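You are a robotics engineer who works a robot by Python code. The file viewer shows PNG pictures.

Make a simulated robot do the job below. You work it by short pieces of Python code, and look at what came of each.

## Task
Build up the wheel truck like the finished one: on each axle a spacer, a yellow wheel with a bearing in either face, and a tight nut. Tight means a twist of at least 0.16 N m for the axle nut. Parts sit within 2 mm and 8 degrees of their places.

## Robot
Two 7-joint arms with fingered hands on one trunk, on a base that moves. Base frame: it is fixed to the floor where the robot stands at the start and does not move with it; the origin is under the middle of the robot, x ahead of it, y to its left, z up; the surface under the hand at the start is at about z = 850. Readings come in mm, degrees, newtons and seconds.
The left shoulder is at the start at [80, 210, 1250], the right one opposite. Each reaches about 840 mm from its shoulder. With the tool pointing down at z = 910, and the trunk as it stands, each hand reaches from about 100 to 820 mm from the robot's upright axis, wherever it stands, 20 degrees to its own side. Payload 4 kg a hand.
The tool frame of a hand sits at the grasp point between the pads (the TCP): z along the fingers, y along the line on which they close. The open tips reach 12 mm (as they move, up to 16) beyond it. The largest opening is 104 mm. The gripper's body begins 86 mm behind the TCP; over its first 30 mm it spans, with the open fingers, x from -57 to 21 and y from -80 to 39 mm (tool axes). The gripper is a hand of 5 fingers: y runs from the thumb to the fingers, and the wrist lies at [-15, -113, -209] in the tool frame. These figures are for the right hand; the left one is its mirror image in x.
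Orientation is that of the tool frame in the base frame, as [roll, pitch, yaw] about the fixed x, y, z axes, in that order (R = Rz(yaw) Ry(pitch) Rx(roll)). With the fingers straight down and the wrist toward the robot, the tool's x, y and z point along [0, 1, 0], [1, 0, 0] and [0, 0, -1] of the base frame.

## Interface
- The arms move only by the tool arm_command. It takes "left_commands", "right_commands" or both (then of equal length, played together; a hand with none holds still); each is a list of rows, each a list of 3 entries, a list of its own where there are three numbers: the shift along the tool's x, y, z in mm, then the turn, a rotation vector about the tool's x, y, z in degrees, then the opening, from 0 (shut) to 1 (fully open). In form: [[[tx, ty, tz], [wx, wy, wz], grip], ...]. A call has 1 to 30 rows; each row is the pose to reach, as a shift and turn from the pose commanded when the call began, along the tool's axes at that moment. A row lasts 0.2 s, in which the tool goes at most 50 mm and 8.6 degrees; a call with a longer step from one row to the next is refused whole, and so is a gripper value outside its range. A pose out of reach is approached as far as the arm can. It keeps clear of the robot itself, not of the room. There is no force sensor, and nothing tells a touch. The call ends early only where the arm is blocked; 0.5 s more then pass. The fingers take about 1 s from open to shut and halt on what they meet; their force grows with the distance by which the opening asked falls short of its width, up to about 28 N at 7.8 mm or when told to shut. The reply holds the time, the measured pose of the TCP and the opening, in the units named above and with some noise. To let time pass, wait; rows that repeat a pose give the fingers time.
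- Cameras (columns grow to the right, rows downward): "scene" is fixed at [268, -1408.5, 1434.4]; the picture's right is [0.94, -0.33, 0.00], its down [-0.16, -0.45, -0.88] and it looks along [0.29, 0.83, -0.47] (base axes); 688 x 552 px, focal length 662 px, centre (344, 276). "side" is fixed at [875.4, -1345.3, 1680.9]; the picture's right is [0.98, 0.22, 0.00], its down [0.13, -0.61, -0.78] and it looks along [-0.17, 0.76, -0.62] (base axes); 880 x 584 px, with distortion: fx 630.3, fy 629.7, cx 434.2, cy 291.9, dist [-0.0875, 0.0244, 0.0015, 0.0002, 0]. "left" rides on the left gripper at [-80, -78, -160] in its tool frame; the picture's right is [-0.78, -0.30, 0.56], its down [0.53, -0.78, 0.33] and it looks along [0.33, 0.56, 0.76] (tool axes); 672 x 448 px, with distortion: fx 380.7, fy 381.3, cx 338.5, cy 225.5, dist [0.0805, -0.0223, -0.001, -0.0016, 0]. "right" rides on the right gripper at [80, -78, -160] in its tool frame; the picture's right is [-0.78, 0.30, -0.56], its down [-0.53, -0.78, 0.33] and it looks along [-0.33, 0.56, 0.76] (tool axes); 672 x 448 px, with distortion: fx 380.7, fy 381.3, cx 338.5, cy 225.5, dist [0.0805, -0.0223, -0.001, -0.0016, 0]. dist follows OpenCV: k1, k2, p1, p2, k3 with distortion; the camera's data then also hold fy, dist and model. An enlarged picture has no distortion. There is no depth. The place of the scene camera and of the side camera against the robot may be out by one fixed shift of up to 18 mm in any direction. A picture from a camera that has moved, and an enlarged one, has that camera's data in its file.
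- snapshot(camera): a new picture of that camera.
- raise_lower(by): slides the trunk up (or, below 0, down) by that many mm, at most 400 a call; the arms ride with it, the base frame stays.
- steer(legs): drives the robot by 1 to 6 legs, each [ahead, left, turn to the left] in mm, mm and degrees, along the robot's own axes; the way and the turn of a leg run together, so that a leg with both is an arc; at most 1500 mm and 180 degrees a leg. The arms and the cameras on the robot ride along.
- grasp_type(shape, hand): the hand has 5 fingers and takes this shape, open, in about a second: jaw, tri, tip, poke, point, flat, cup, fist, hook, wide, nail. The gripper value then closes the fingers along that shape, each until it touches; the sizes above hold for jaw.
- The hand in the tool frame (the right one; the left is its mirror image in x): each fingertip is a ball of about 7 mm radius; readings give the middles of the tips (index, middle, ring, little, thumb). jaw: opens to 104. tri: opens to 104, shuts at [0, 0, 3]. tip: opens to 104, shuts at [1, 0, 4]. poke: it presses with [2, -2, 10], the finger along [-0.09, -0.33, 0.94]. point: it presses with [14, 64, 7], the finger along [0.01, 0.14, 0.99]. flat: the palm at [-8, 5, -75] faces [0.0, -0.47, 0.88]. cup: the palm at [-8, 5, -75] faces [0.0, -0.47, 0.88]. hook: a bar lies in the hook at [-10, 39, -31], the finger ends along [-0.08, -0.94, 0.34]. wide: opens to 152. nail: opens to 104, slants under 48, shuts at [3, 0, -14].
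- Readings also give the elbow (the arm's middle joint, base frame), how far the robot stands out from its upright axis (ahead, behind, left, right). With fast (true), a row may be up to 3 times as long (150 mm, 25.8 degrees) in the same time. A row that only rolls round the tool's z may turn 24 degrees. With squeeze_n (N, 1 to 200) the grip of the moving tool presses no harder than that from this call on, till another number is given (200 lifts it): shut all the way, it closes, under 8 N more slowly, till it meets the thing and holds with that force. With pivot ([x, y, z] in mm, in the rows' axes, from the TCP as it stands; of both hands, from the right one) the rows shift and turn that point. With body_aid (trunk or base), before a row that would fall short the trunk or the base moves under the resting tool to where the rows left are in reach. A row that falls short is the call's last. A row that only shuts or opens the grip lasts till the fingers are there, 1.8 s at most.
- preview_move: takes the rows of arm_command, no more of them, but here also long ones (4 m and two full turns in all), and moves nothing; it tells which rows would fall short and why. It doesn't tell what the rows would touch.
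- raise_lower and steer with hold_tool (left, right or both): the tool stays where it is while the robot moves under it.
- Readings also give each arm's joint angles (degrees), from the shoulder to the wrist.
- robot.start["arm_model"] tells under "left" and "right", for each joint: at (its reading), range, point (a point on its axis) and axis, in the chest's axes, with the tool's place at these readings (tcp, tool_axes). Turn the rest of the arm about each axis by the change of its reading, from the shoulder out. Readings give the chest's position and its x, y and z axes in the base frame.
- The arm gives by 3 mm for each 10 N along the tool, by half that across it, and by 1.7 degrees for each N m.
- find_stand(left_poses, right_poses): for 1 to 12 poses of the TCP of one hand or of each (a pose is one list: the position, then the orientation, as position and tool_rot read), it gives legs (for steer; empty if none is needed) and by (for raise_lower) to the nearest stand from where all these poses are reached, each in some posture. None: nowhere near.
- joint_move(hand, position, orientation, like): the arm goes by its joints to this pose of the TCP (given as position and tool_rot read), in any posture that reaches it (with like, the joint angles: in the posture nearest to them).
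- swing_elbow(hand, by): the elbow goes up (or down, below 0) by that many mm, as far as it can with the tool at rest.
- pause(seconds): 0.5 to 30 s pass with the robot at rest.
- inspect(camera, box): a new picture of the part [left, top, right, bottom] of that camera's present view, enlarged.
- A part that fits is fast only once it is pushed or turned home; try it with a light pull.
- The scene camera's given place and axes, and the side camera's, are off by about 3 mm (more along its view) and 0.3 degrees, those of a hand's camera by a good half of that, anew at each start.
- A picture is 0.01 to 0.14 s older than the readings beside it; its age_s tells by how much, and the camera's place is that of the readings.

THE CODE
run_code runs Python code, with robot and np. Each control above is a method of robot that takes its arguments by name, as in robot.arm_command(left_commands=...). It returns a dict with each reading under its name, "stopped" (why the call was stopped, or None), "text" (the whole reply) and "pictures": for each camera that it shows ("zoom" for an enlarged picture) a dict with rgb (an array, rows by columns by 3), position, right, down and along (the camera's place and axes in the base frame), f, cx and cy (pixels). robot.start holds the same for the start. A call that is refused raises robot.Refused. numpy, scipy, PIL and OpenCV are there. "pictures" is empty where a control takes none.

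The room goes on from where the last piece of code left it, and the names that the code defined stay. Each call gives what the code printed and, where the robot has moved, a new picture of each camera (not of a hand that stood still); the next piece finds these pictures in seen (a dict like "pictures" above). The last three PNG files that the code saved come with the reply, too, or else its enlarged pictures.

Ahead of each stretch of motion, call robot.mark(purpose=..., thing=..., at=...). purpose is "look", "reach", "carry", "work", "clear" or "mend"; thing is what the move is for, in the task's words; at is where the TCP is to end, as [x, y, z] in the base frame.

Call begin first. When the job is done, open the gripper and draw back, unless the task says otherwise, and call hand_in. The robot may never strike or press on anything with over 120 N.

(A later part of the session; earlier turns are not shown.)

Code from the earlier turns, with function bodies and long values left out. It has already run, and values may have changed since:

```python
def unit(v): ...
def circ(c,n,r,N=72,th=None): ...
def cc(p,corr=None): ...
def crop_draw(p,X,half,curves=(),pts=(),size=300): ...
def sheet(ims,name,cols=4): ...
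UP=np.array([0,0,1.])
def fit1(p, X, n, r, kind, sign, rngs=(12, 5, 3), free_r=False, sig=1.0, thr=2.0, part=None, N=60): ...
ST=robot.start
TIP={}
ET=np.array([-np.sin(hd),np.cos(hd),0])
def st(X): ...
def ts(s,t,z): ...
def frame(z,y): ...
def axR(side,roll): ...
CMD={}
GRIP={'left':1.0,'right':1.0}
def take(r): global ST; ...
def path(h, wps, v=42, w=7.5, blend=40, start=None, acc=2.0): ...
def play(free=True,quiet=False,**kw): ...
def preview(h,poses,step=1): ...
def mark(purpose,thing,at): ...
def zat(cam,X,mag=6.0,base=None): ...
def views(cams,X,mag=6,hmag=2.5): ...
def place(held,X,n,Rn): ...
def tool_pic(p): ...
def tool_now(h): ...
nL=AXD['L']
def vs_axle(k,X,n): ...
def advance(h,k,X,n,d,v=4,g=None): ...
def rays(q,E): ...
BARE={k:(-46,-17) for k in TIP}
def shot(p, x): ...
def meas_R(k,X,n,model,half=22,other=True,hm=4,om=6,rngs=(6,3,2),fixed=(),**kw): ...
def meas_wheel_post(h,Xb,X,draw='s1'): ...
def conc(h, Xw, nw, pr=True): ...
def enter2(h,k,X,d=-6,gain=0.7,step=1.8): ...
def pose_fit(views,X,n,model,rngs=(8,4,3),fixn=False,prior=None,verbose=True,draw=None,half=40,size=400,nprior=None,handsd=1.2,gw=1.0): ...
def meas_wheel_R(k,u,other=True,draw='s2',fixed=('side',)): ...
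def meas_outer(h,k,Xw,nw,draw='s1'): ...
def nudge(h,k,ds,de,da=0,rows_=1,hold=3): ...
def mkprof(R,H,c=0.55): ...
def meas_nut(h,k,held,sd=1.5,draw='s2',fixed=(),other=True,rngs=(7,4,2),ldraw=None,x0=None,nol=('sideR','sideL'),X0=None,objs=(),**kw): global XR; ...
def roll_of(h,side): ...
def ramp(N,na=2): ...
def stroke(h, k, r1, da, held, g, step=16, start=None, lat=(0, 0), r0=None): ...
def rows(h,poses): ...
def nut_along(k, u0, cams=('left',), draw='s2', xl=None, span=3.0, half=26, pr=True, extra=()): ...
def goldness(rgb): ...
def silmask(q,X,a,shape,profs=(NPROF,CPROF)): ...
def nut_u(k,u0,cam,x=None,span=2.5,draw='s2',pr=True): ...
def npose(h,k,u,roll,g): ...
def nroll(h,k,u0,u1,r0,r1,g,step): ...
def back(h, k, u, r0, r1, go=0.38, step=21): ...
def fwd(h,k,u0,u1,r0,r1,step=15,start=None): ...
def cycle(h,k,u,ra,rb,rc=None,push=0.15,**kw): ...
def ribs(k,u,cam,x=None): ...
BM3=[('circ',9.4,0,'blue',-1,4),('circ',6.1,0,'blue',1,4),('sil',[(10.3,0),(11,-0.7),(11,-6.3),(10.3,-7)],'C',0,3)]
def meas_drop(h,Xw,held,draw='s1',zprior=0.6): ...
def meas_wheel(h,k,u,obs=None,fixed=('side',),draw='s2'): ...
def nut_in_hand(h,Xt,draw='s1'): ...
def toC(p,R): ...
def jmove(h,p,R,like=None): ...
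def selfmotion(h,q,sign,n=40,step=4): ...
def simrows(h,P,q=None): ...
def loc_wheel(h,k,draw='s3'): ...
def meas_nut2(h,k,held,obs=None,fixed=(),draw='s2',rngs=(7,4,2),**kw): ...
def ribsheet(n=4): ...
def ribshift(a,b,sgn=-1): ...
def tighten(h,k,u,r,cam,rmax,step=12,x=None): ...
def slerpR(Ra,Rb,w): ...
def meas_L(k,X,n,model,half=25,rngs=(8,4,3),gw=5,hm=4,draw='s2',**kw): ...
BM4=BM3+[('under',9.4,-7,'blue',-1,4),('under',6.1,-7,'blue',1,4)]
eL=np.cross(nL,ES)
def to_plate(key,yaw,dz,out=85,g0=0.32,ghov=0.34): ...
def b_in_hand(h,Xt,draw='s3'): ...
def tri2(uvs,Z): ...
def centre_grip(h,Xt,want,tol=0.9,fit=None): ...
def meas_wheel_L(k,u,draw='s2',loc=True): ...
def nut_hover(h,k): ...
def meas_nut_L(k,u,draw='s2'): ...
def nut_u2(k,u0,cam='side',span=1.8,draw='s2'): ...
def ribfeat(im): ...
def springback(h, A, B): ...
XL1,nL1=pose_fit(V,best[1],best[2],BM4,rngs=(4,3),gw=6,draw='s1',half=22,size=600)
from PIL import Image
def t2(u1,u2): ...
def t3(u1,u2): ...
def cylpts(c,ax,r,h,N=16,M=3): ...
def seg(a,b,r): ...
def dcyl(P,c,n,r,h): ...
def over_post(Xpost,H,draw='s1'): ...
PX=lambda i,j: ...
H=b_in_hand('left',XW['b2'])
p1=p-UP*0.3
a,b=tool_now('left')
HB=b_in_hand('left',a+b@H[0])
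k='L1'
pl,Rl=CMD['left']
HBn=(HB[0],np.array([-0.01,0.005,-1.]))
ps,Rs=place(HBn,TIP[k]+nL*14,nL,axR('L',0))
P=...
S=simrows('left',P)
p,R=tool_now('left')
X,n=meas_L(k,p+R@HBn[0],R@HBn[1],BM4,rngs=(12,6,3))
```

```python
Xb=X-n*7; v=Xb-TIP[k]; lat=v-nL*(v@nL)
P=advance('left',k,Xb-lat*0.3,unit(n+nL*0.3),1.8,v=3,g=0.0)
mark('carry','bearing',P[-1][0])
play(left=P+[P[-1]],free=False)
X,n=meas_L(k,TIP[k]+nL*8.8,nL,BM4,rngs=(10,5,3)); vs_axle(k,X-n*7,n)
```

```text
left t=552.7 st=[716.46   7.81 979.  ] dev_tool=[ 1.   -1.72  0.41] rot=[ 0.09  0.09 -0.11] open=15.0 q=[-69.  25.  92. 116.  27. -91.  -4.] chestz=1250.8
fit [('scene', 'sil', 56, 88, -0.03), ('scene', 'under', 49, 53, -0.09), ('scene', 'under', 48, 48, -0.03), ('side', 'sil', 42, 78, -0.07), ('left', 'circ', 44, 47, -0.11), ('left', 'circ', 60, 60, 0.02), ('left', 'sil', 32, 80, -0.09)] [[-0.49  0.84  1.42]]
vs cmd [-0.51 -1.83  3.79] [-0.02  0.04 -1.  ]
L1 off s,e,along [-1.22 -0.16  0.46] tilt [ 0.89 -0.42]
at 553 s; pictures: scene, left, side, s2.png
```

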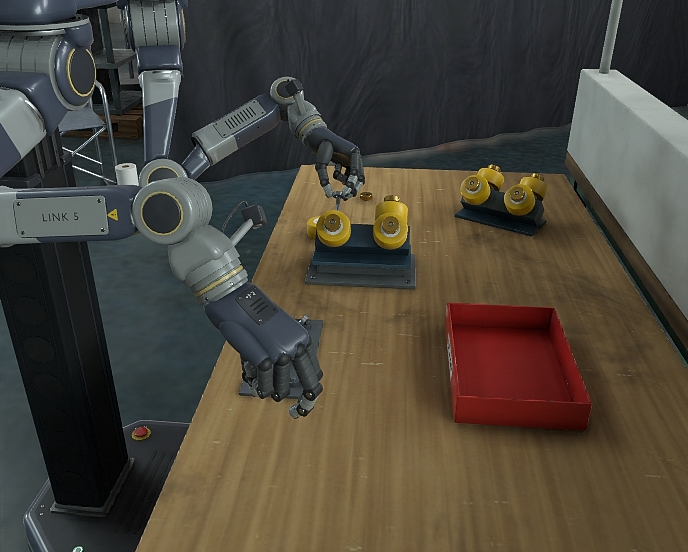

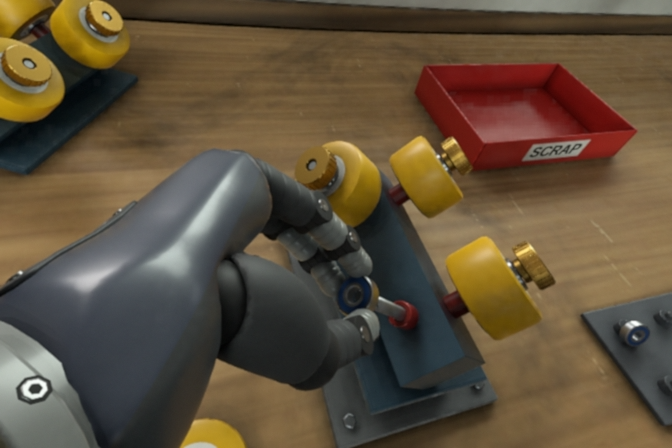

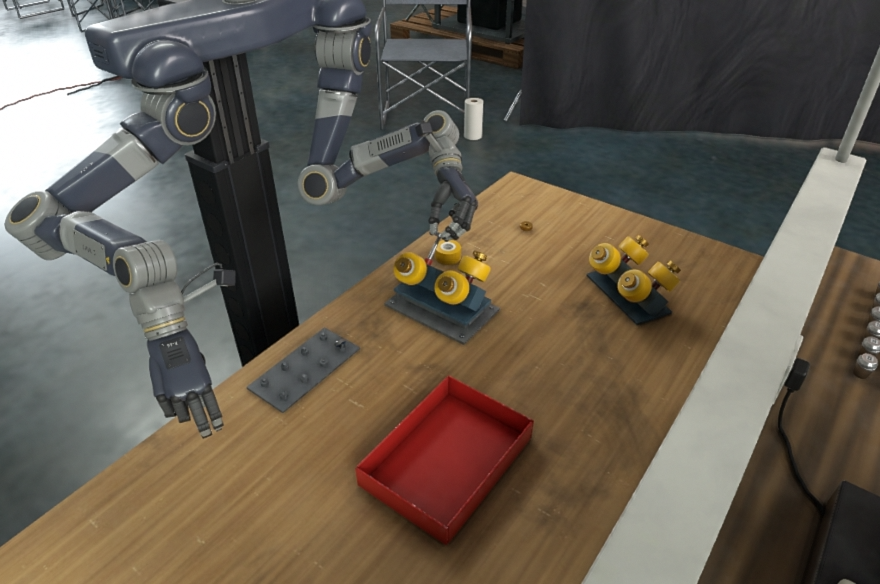

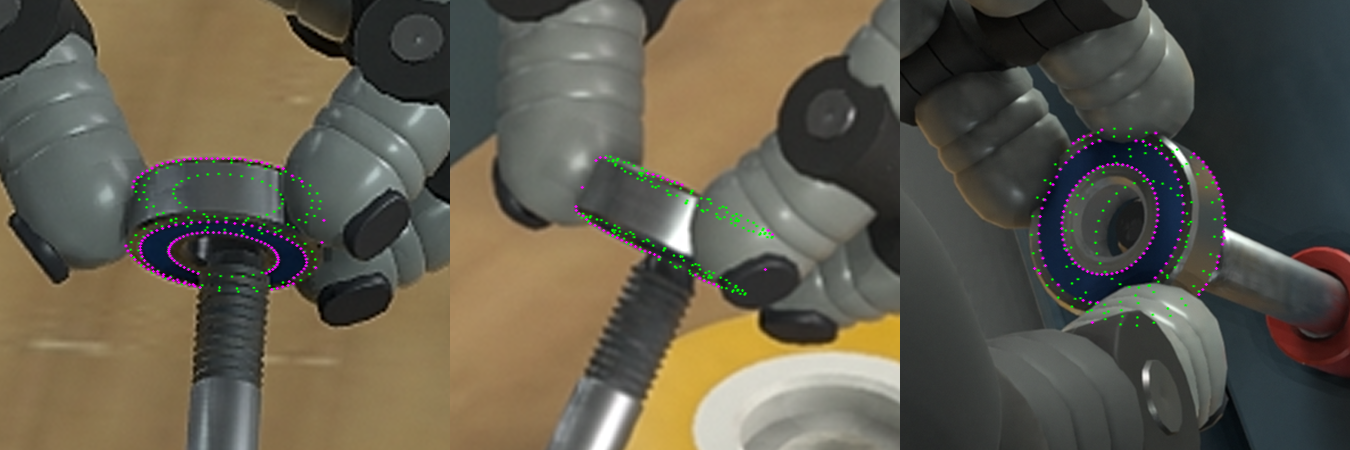

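```python
mark('carry','bearing',CMD['left'][0]-nL*7)
nudge('left',k,0.9,0.1,0.2,hold=2)
X,n=meas_L(k,TIP[k]+nL*7.6,nL,BM4,rngs=(8,4,3)); d=vs_axle(k,X-n*7,n)
v=X-n*7-TIP[k]; lat=v-nL*(v@nL)
if np.linalg.norm(lat)<1.0:
    P=enter2('left',k,X-n*7,d=-7); play(left=P+[P[-1]],free=False)
    X,n=meas_L(k,TIP[k]+nL*0.3,nL,BM4,rngs=(10,5,3)); vs_axle(k,X-n*7,n)
```

```text
left t=553.4 st=[717.69   6.06 979.7 ] dev_tool=[-0.83 -1.41  1.39] rot=[ 0.36  0.18 -0.04] open=14.6 q=[-68.  25.  91. 116.  27. -92.  -4.] chestz=1250.8
fit [('scene', 'sil', 63, 86, -0.02), ('scene', 'under', 47, 53, -0.09), ('scene', 'under', 49, 49, -0.03), ('side', 'sil', 36, 72, -0.04), ('left', 'circ', 42, 49, -0.12), ('left', 'circ', 60, 60, 0.02), ('left', 'sil', 36, 69, -0.07)] [[1.17 1.   3.19]]
vs cmd [-0.92 -1.59  3.57] [ 0.    0.03 -1.  ]
L1 off s,e,along [-0.06 -0.67  0.89] tilt [0.72 1.25]
left t=554.9 st=[717.33   1.73 972.5 ] dev_tool=[ 0.73 -1.81  1.62] rot=[0.2  0.18 0.1 ] open=14.6 q=[-72.  25.  93. 116.  27. -90.  -4.] chestz=1250.8
fit [('scene', 'sil', 54, 79, -0.04), ('scene', 'under', 52, 53, -0.08), ('scene', 'under', 47, 48, -0.02), ('side', 'sil', 36, 73, -0.05), ('left', 'circ', 41, 50, -0.12), ('left', 'circ', 60, 60, 0.01), ('left', 'sil', 45, 75, -0.07)] [[-0.47  1.05  2.  ]]
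vs cmd [-0.01 -1.62  3.49] [ 0.    0.05 -1.  ]
L1 off s,e,along [-0.12  0.71 -6.94] tilt [1.33 1.23]
at 555 s; pictures: scene, left, side, s2.png
```

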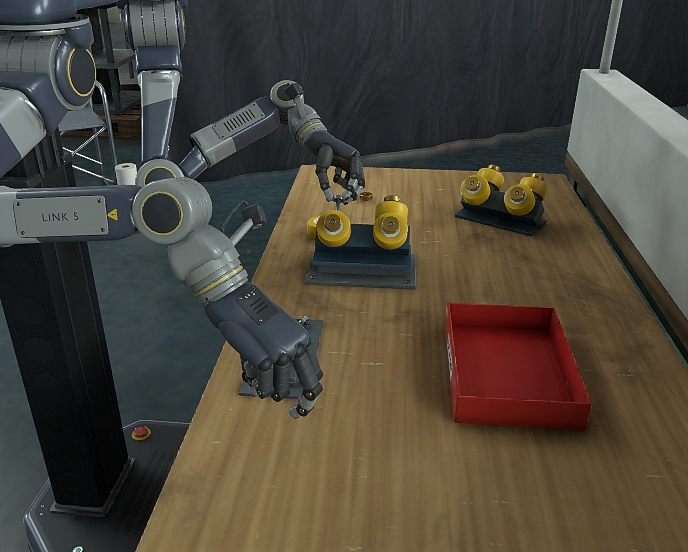

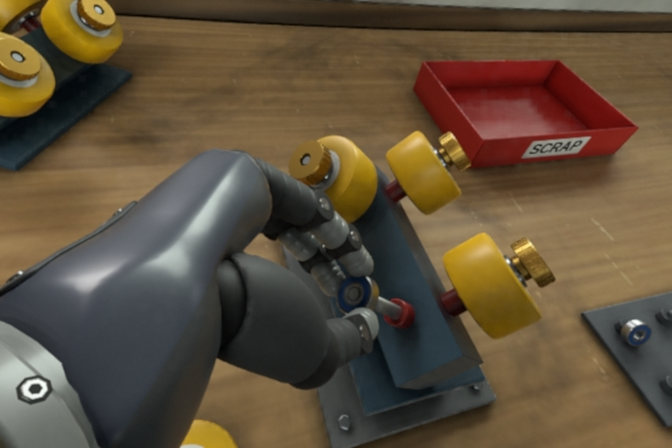

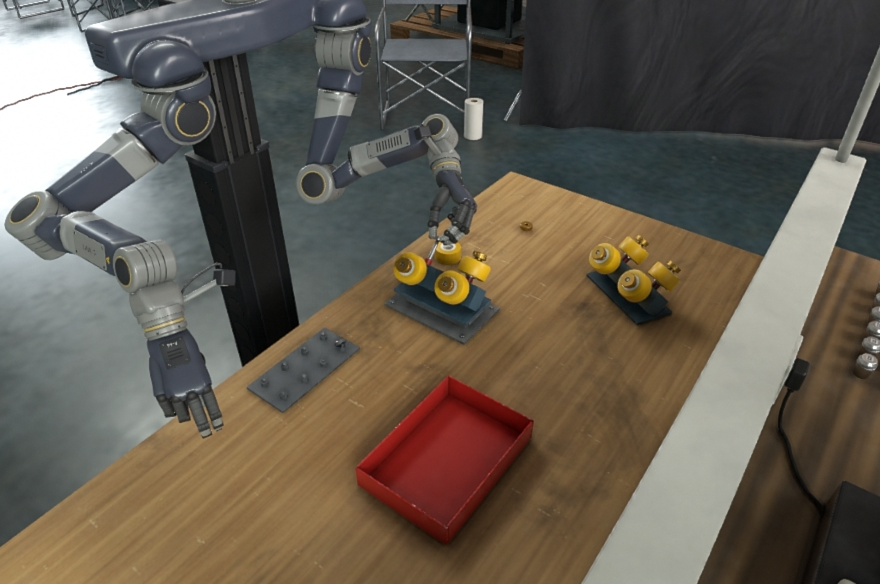

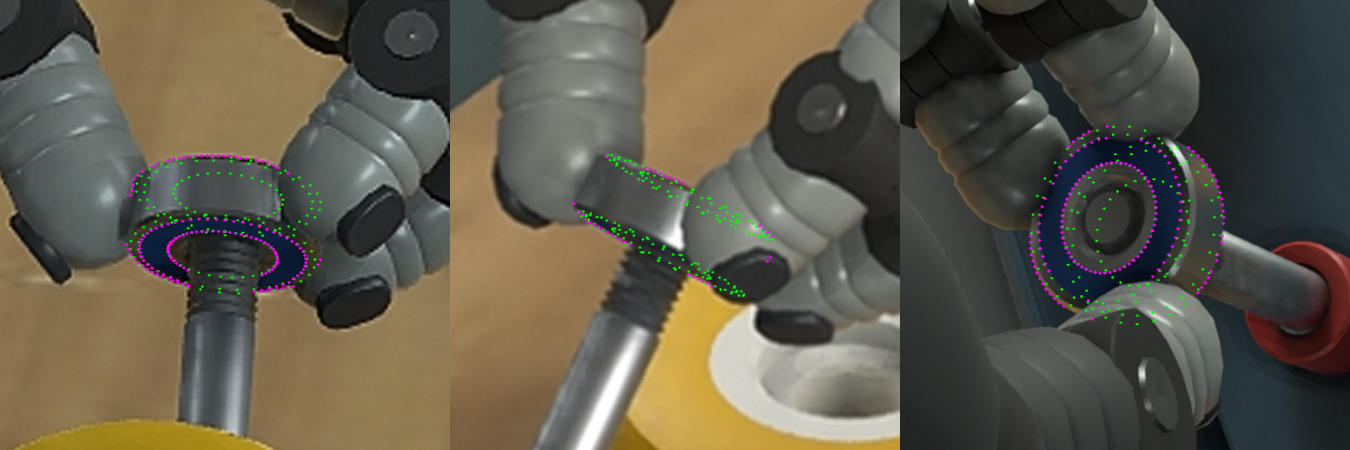

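```python
p,R=CMD['left']; p1=p-nL*41.0-eL*0.4
mark('carry','bearing',p1)
P=path('left',[(p1,R,0.0)],v=7,acc=2); play(left=P+[(p1,R,0.0),(p1,R,0.31)],free=False)
BARE[k]=(-38,-17)
z=zat('left',TIP[k]-nL*42,4); Image.fromarray(z['rgb']).save('s1.png')
X,n=meas_L(k,TIP[k]-nL*41.7,nL,BM4,rngs=(8,4,3)); vs_axle(k,X-n*7,n)
```

```text
left t=558.2 st=[717.87 -26.76 944.  ] dev_tool=[ 1.13 -1.27  0.92] rot=[0.2  0.18 0.1 ] open=33.3 q=[-83.  27. 102. 112.  25. -81.  -7.] chestz=1251.0
fit [('scene', 'sil', 3, 13, -0.07), ('scene', 'under', 7, 20, -0.08), ('scene', 'under', 6, 7, -0.07), ('side', 'sil', 56, 89, -0.19), ('left', 'circ', 44, 44, -0.12), ('left', 'circ', 44, 45, -0.01), ('left', 'sil', 73, 83, -0.06)] [[-0.78  2.13 -0.22]]
vs cmd [-1.51 -1.09  4.04] [-0.06  0.04 -1.  ]
L1 off s,e,along [  0.45  -0.75 -48.44] tilt [ 1.1  -2.41]
at 558 s; pictures: scene, left, side, s1.png, s2.png
```

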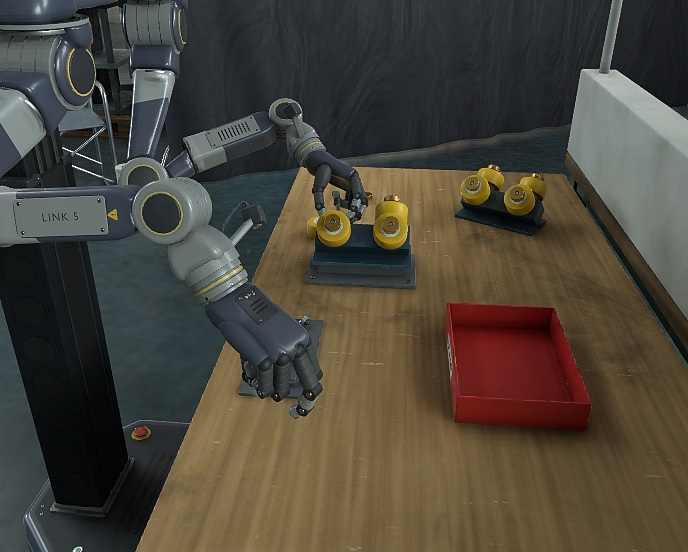

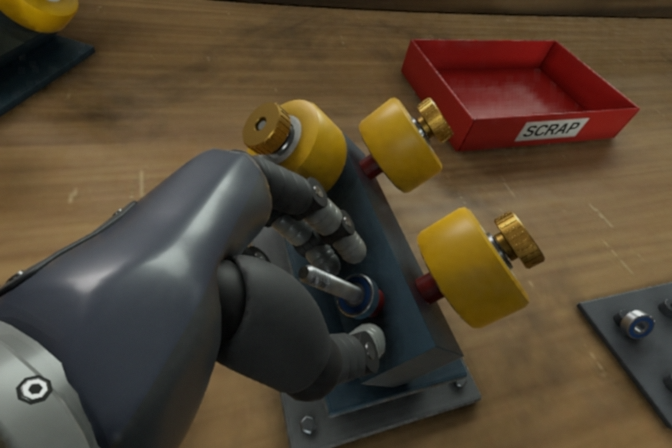

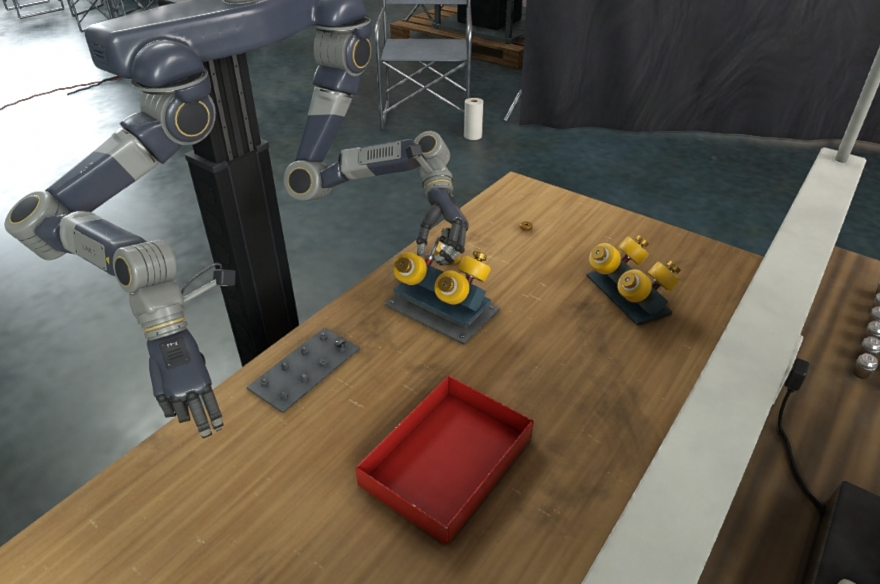

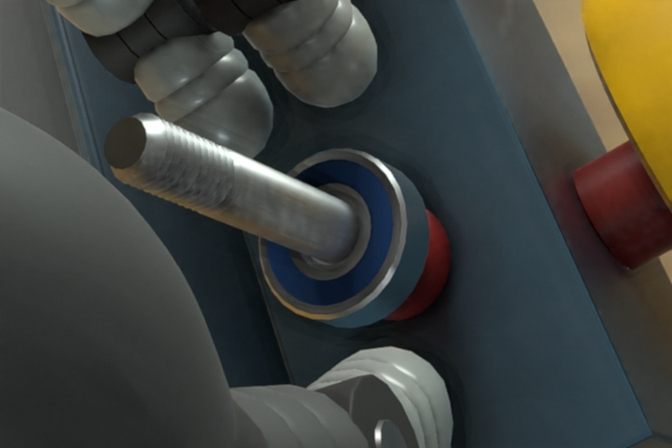

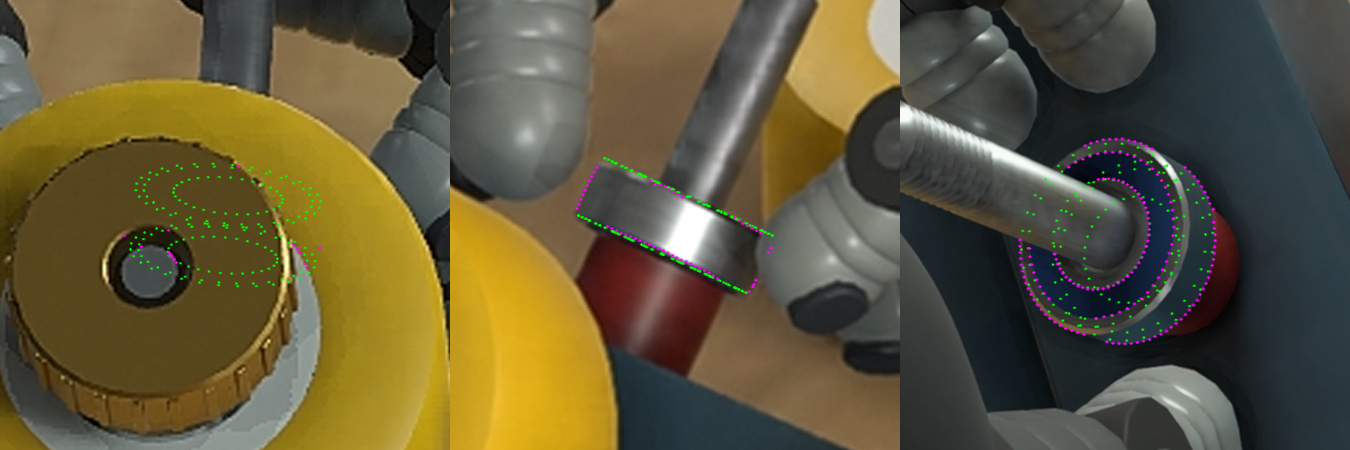

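```python
V=views(['side'],XL1-nL1*3)+[zat('left',XL1,6)]+[zat('scene',XL1,6)]
Xq,nq=pose_fit(V[:2],XL1,nL1,BM4,rngs=(8,4,3),draw='s2',half=22,size=500,gw=5,handsd=2.0); print(st(Xq),st(nq),st(XL1),st(nL1))
Image.fromarray(V[2]['rgb']).save('s1.png')
Cb=XL1-nL1*3.5; hd=unit(np.cross(nL1,UP)); 
if hd@ET>0: hd=-hd
nh=unit(nL1-UP*(nL1@UP)); print('hd',st(hd),'tilt',np.degrees(np.arccos(nL1@UP)))
pl,Rl=CMD['left']
for tl in (30,40):
    zt=-(UP*np.cos(np.radians(tl))+nh*np.sin(np.radians(tl))); RG=frame(zt,hd); gG=Cb-RG@np.array([-1,-0.8,3.5])
    a=st(pl+nL*85)
    P=path('left',[(pl+nL*85,Rl,.33),(ts(a[0]-15,a[1]-10,1060),slerpR(Rl,RG,0.2),.33),(ts(650,-215,1010),slerpR(Rl,RG,0.9),.33),(gG-RG[:,2]*60,RG,.33),(gG-RG[:,2]*20,RG,.33),(gG,RG,.33)],blend=[18,40,50,20,5])
    S=simrows('left',P); print(tl,len(P))
    for (p_,R_,g),(q_,e_,el) in list(zip(P,S))[::3]+[(P[-1],S[-1])]: print(st(p_),np.round(q_),np.round(e_,1),np.round(el))
    preview('left',P)
print([ (j['range']) for j in (robot.start['arm_model']['left']['joints'] if isinstance(robot.start['arm_model']['left'],dict) and 'joints' in robot.start['arm_model']['left'] else [])])
```

```text
fit [('side', 'sil', 56, 84, -0.04), ('side', 'under', 48, 48, -0.03), ('side', 'under', 34, 34, -0.11), ('left', 'circ', 60, 60, -0.12), ('left', 'circ', 60, 60, 0.02), ('left', 'sil', 60, 93, -0.07)] [[0.14 3.63 1.46]]
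[ 683.4  -271.84  868.66] [-0.83  0.21  0.52] [ 682.78 -271.33  867.84] [-0.83  0.21  0.52]
hd [-0.25 -0.97  0.  ] tilt 58.98651436057559
30 22
[719.11 -19.48 952.87] [-80.  26.  99. 113.  25. -83.  -6.] 0.0 [355.   1. 984.]
[ 713.4    29.42 1026.29] [ -48.   29.   74.  119.   27. -104.   -9.] 0.0 [429.  19. 986.]
[ 699.49    1.29 1053.77] [ -45.   31.   63.  121.   28. -110.  -22.] 0.0 [442.  20. 990.]
[ 685.33  -59.46 1042.64] [ -53.   27.   55.  120.   28. -103.  -33.] 0.0 [412.  28. 978.]
[ 671.15 -121.89 1029.54] [-59.  25.  45. 117.  23. -97. -45.] 0.0 [398.  31. 974.]
[ 657.22 -184.62 1014.92] [-63.  27.  34. 111.  16. -92. -57.] 0.0 [396.  24. 977.]
[ 654.22 -252.92  943.11] [-66.  25.  27.  96.  12. -78. -71.] 0.0 [387.  32. 972.]
[ 684.63 -272.63  869.57] [-64.  26.  27.  80.  15. -64. -81.] 0.0 [393.  32. 973.]
[ 684.63 -272.63  869.57] [-64.  26.  27.  80.  15. -64. -81.] 0.0 [393.  32. 973.]
every row is in reach
left fingertips at the last pose, as now bent (base frame): [[493.0, -545.0, 861.0], [504.0, -555.0, 870.0], [510.0, -521.0, 931.0], [517.0, -524.0, 942.0], [528.0, -513.0, 867.0]]
40 23
[719.11 -19.73 952.61] [-80.  26.  99. 113.  25. -83.  -6.] 0.0 [354.   1. 984.]
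[ 713.89   29.75 1024.52] [ -50.   28.   76.  119.   27. -103.   -9.] 0.0 [424.  19. 985.]
[ 700.71    5.53 1053.51] [ -47.   30.   65.  123.   28. -107.  -21.] 0.0 [433.  22. 986.]
[ 687.28  -50.85 1044.45] [-56.  24.  58. 124.  28. -98. -32.] 0.0 [397.  36. 972.]
[ 673.83 -110.07 1032.02] [-64.  20.  49. 122.  23. -90. -44.] 0.0 [378.  48. 965.]
[ 660.39 -169.31 1019.52] [-68.  21.  39. 117.  16. -84. -56.] 0.0 [372.  47. 965.]
[ 648.78 -233.48  972.79] [-73.  19.  31. 106.  10. -73. -69.] 0.0 [365.  55. 963.]
[ 677.76 -270.86  877.1 ] [-71.  19.  30.  86.  12. -55. -82.] 0.0 [368.  57. 962.]
[ 684.05 -272.48  869.36] [-70.  20.  30.  84.  13. -53. -84.] 0.0 [370.  54. 963.]
every row is in reach
left fingertips at the last pose, as now bent (base frame): [[493.0, -545.0, 860.0], [503.0, -555.0, 871.0], [501.0, -514.0, 928.0], [506.0, -516.0, 941.0], [528.0, -513.0, 867.0]]
[]
at 558 s; pictures: scene, side, s2.png, s1.png
```

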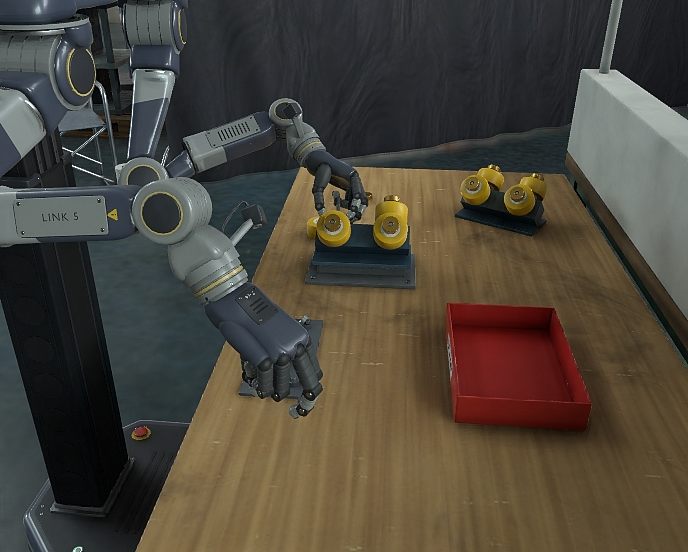

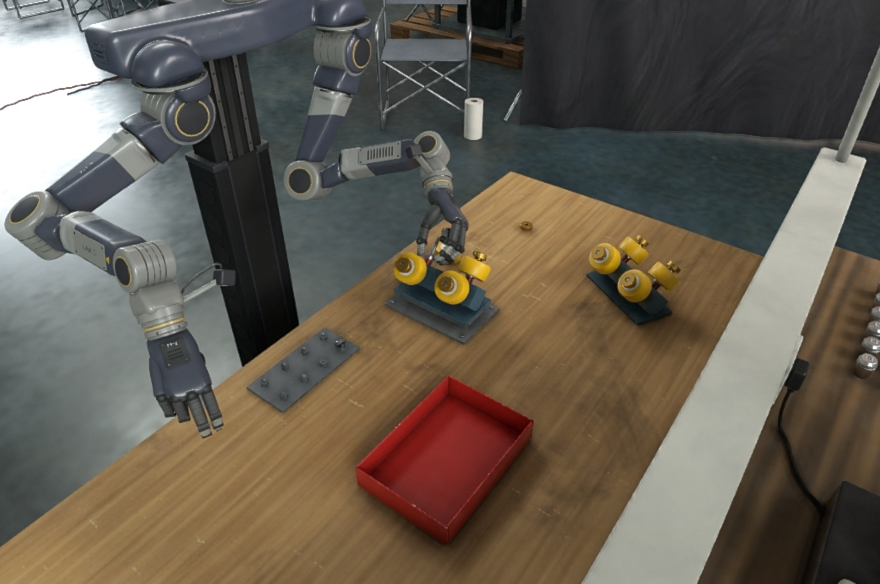

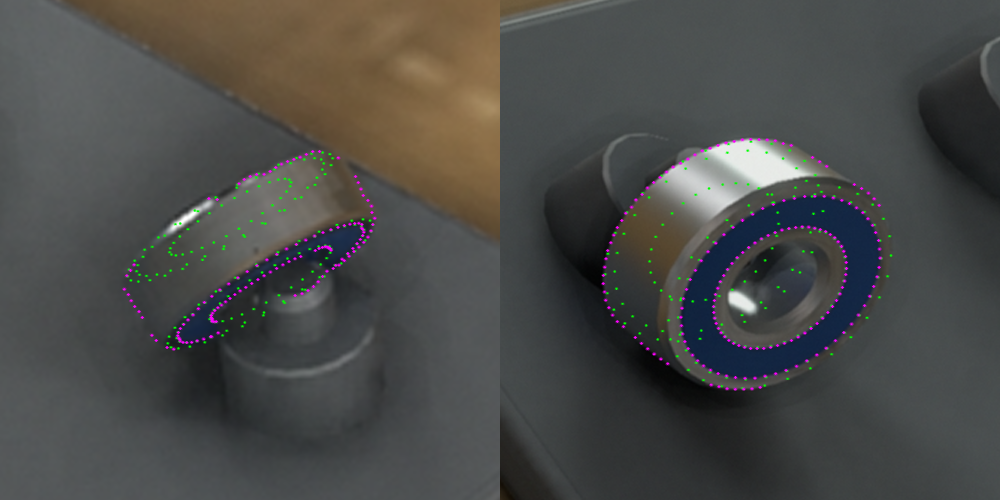

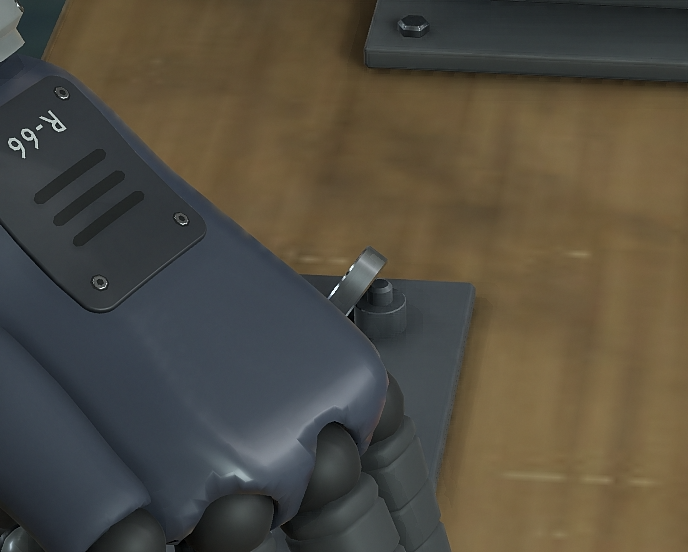

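```python
pl,Rl=CMD['left']; tl=38
zt=-(UP*np.cos(np.radians(tl))+nh*np.sin(np.radians(tl))); RG=frame(zt,hd); gG=Cb-RG@np.array([-1,-0.8,3.5])
po=pl+nL*80
mark('clear','bearing',po)
play(left=path('left',[(po,Rl,0.33)],v=25))
mark('mend','bearing',gG)
r=take(robot.grasp_type(shape='tip',hand='left')); GRIP['left']=1.0; print(ST['left_fingertips'])
a=st(po)
P=path('left',[(ts(a[0]-15,a[1]-15,1058),slerpR(Rl,RG,0.15),.7),(ts(650,-215,1010),slerpR(Rl,RG,0.9),.35),(gG-RG[:,2]*65,RG,.35),(gG-RG[:,2]*22,RG,.35)],blend=[25,50,25,5])
print(len(P)); play(left=P+[P[-1]]); print(ST['left_fingertips'])
def b1_in_hand(X,n,draw='s1',rngs=(14,7,3)):
    z0=zat('left',X,5); a,b=tool_pic(z0); z=shot(z0,np.zeros(6))
    F=fit1(z,X,n,9.4,'blue',-1,(40,15,5),True)
    Xs,ns=pose_fit([z],F['X'],n,BM3,rngs=(6,4,2),gw=8,draw=draw,half=32,size=600,prior=n*0.2)
    print('top in tool',b.T@(Xs-a),'centre',b.T@(Xs-ns*3.5-a),'n',b.T@ns,'world n',st(ns)); return (b.T@(Xs-a),b.T@ns)
H=b1_in_hand(XL1,nL1)
```

```text
left t=559.7 st=[ 717.76   27.58 1002.  ] dev_tool=[-1.44 -1.38  1.52] rot=[ 0.16  0.08 -0.04] open=34.7 q=[-57.  27.  84. 118.  27. -99.  -4.] chestz=1251.0
[[-1.0, 59.1, 2.0], [8.8, -4.6, -44.0], [25.1, -6.6, -56.1], [36.0, -9.0, -62.0], [-0.9, -59.4, 1.8]]
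20
left t=565.2 st=[ 671.01 -268.24  886.6 ] dev_tool=[-0.3  -0.86 -0.04] rot=[0.19 0.3  0.02] open=38.2 q=[-72.  19.  30.  89.  12. -58. -80.] chestz=1251.4
[[-0.5, 24.9, 3.4], [8.7, -3.9, -47.8], [24.1, -7.1, -54.9], [36.0, -8.7, -62.0], [0.3, -25.5, 3.0]]
fit [('left', 'circ', 60, 60, -0.12), ('left', 'circ', 60, 60, -0.0), ('left', 'sil', 72, 97, -0.07)] []
top in tool [-0.9  -1.75 20.58] centre [ 0.28 -1.73 23.88] n [-0.34 -0.01 -0.94] world n [-0.82  0.21  0.53]
at 565 s; pictures: scene, left, side, s1.png
```

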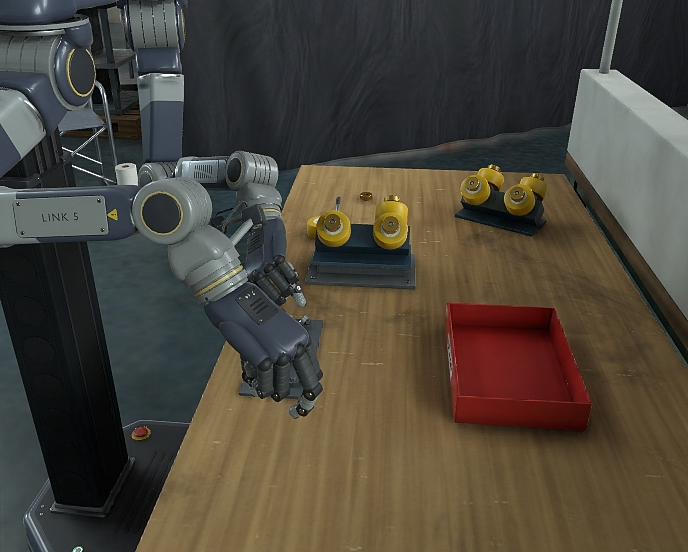

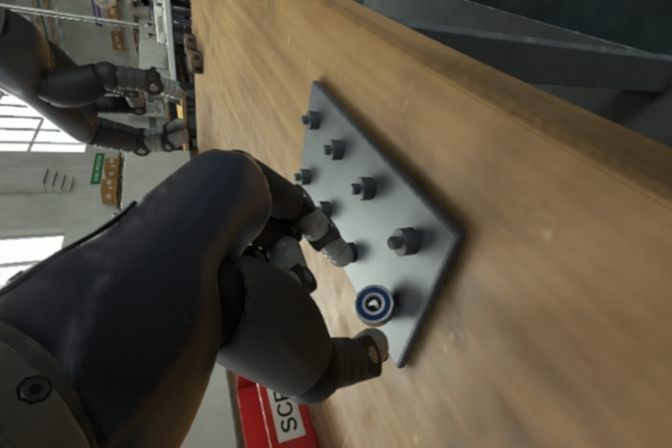

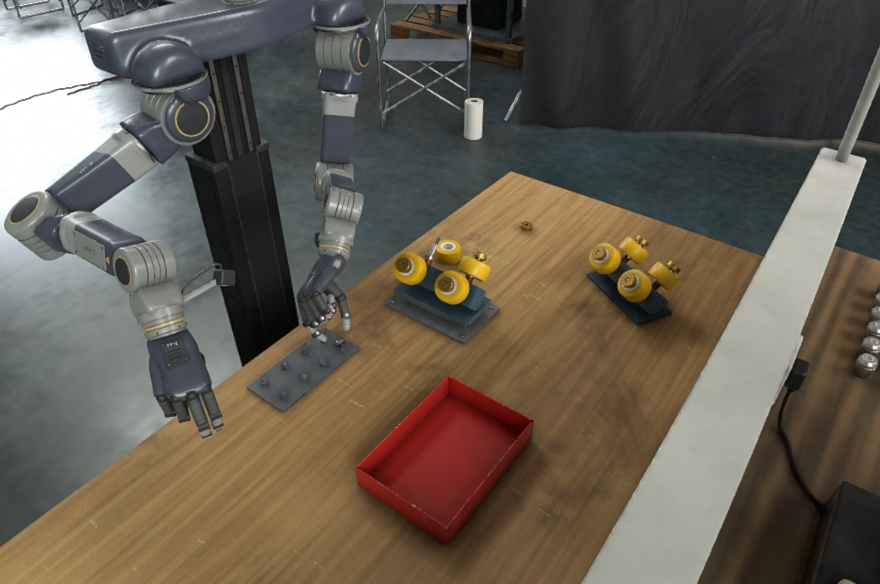

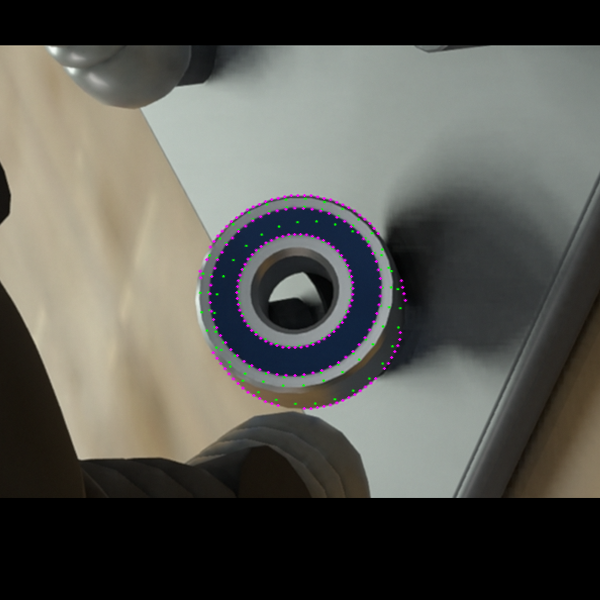

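```python
p,R=CMD['left']; c=H[0]-H[1]*3.5; d=c-np.array([-0.3,-0.5,3.2]); p1=p+R@(d*np.array([0.8,0.8,1]))
mark('mend','bearing',p1)
play(left=path('left',[(p1,R,0.32)],v=7,acc=1.5)+[(p1,R,0.32)],free=False); print(ST['left_fingertips'])
H=b1_in_hand(XL1,nL1)
zs=zat('side',Cb,6); qs=cc(zs); s=qs['f']/np.linalg.norm(Cb-qs['position'])
zc=zat('scene',Cb,6); qc=cc(zc); s2=qc['f']/np.linalg.norm(Cb-qc['position'])
ends=[circ(Cb+hd*u,unit(qs['along']),7,30) for u in (24,-23)]; ends2=[circ(Cb+hd*u,unit(qc['along']),7,30) for u in (24,-23)]
sheet([crop_draw(zs,Cb,40*s,ends,[],650),crop_draw(zc,Cb,40*s2,ends2,[],650)],'s2',2)
```

```text
left t=566.5 st=[ 684.32 -271.02  870.5 ] dev_tool=[ 0.21 -0.15  0.22] rot=[ 0.11  0.15 -0.11] open=34.5 q=[-70.  20.  30.  84.  13. -56. -83.] chestz=1251.4
[[-0.4, 23.8, 4.2], [8.7, -3.9, -47.8], [24.1, -7.1, -54.9], [36.0, -8.7, -62.0], [-0.5, -24.9, 3.1]]
fit [('left', 'circ', 60, 60, -0.1), ('left', 'circ', 60, 60, -0.0), ('left', 'sil', 79, 97, -0.07)] []
top in tool [-1.5  -0.7   0.55] centre [-0.33 -0.67  3.85] n [-0.34 -0.01 -0.94] world n [-0.82  0.22  0.53]
at 567 s; pictures: scene, left, side, s1.png, s2.png
```

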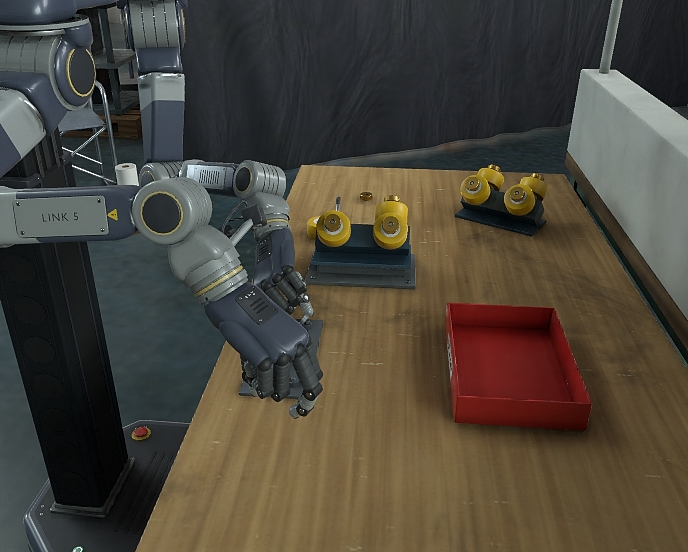

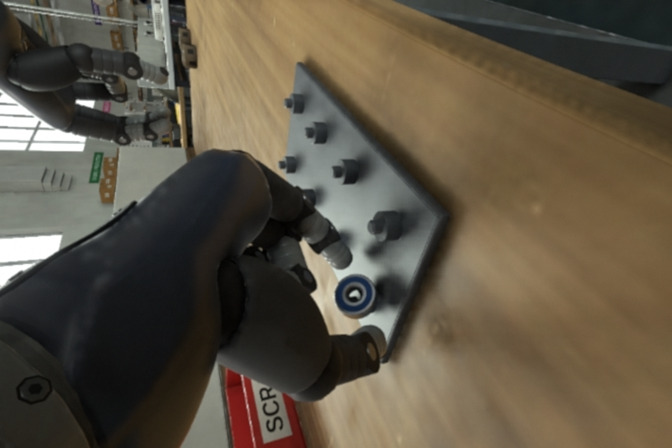

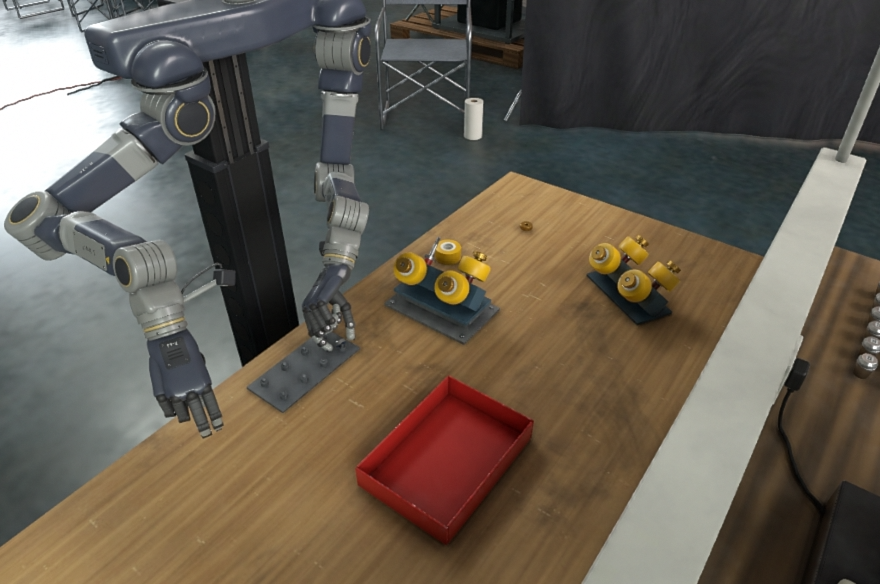

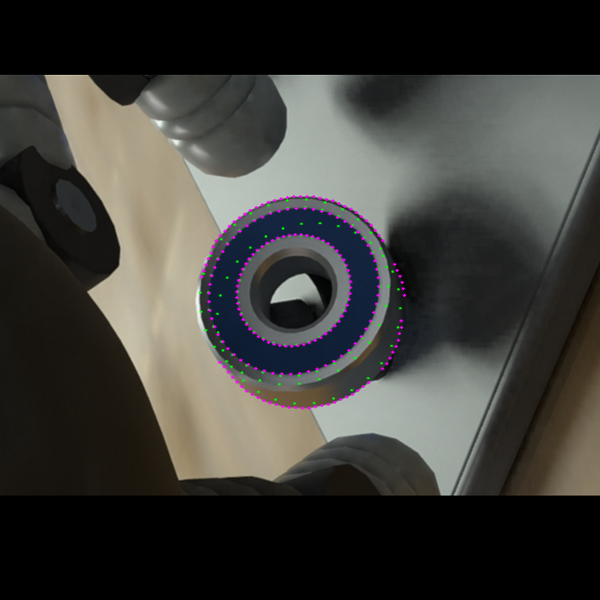

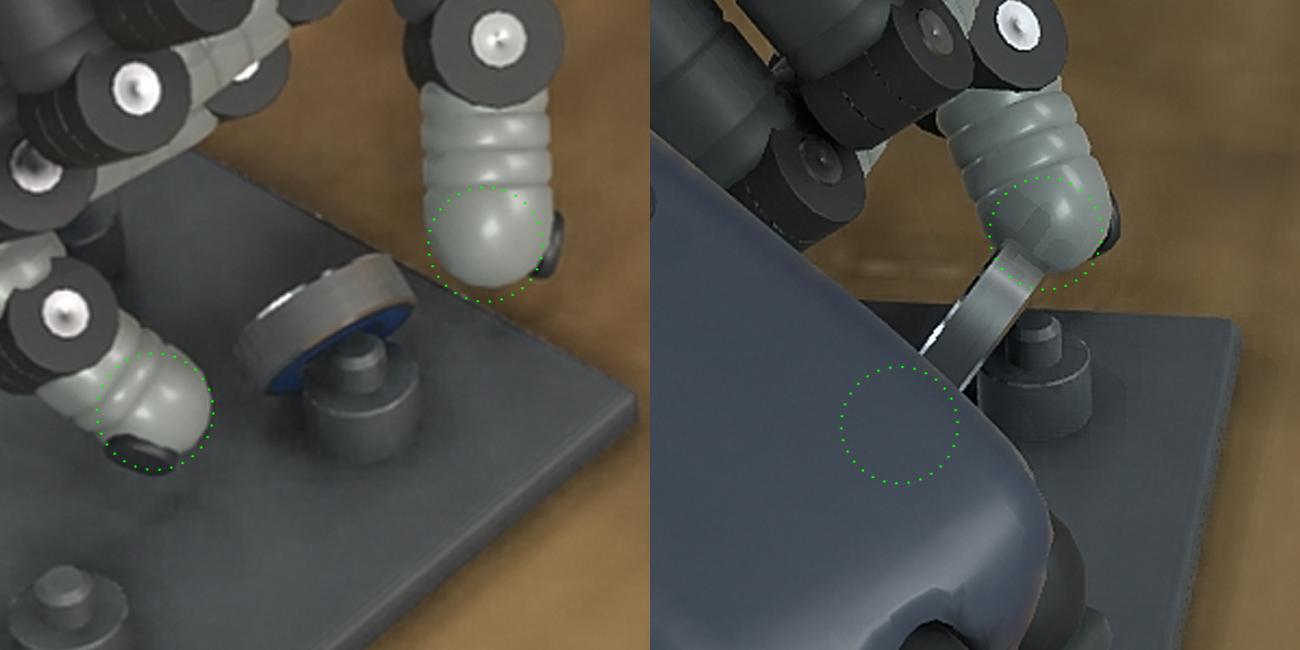

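```python
p,R=CMD['left']; p1=p+R@np.array([0,0,0.9])
mark('mend','bearing',p1)
play(left=[(p1,R,0.32),(p1,R,0.32),(p1,R,0.0)],free=False,squeeze_n=7.5); print(ST['left_fingertips'])
H=b1_in_hand(XL1,nL1)
zs=zat('side',Cb,6); zc=zat('scene',Cb,6)
sheet([crop_draw(zs,Cb,30*s,[],[],650),crop_draw(zc,Cb,30*s2,[],[],650)],'s2',2)
```

```text
left t=568.5 st=[ 685.18 -271.95  870.6 ] dev_tool=[ 1.11  0.54 -0.1 ] rot=[ 0.05  0.15 -0.03] open=19.6 q=[-70.  20.  30.  84.  13. -56. -83.] chestz=1251.4
[[-1.0, 15.8, 3.8], [9.1, -3.7, -52.0], [25.1, -7.9, -60.0], [34.8, -8.1, -65.6], [-0.1, -17.1, 1.6]]
fit [('left', 'circ', 57, 57, -0.08), ('left', 'circ', 60, 60, -0.0), ('left', 'sil', 55, 80, -0.08)] []
top in tool [-1.82 -1.16 -0.47] centre [-0.69 -1.14  2.85] n [-0.32 -0.01 -0.95] world n [-0.81  0.21  0.55]
at 568 s; pictures: scene, left, side, s1.png, s2.png
```

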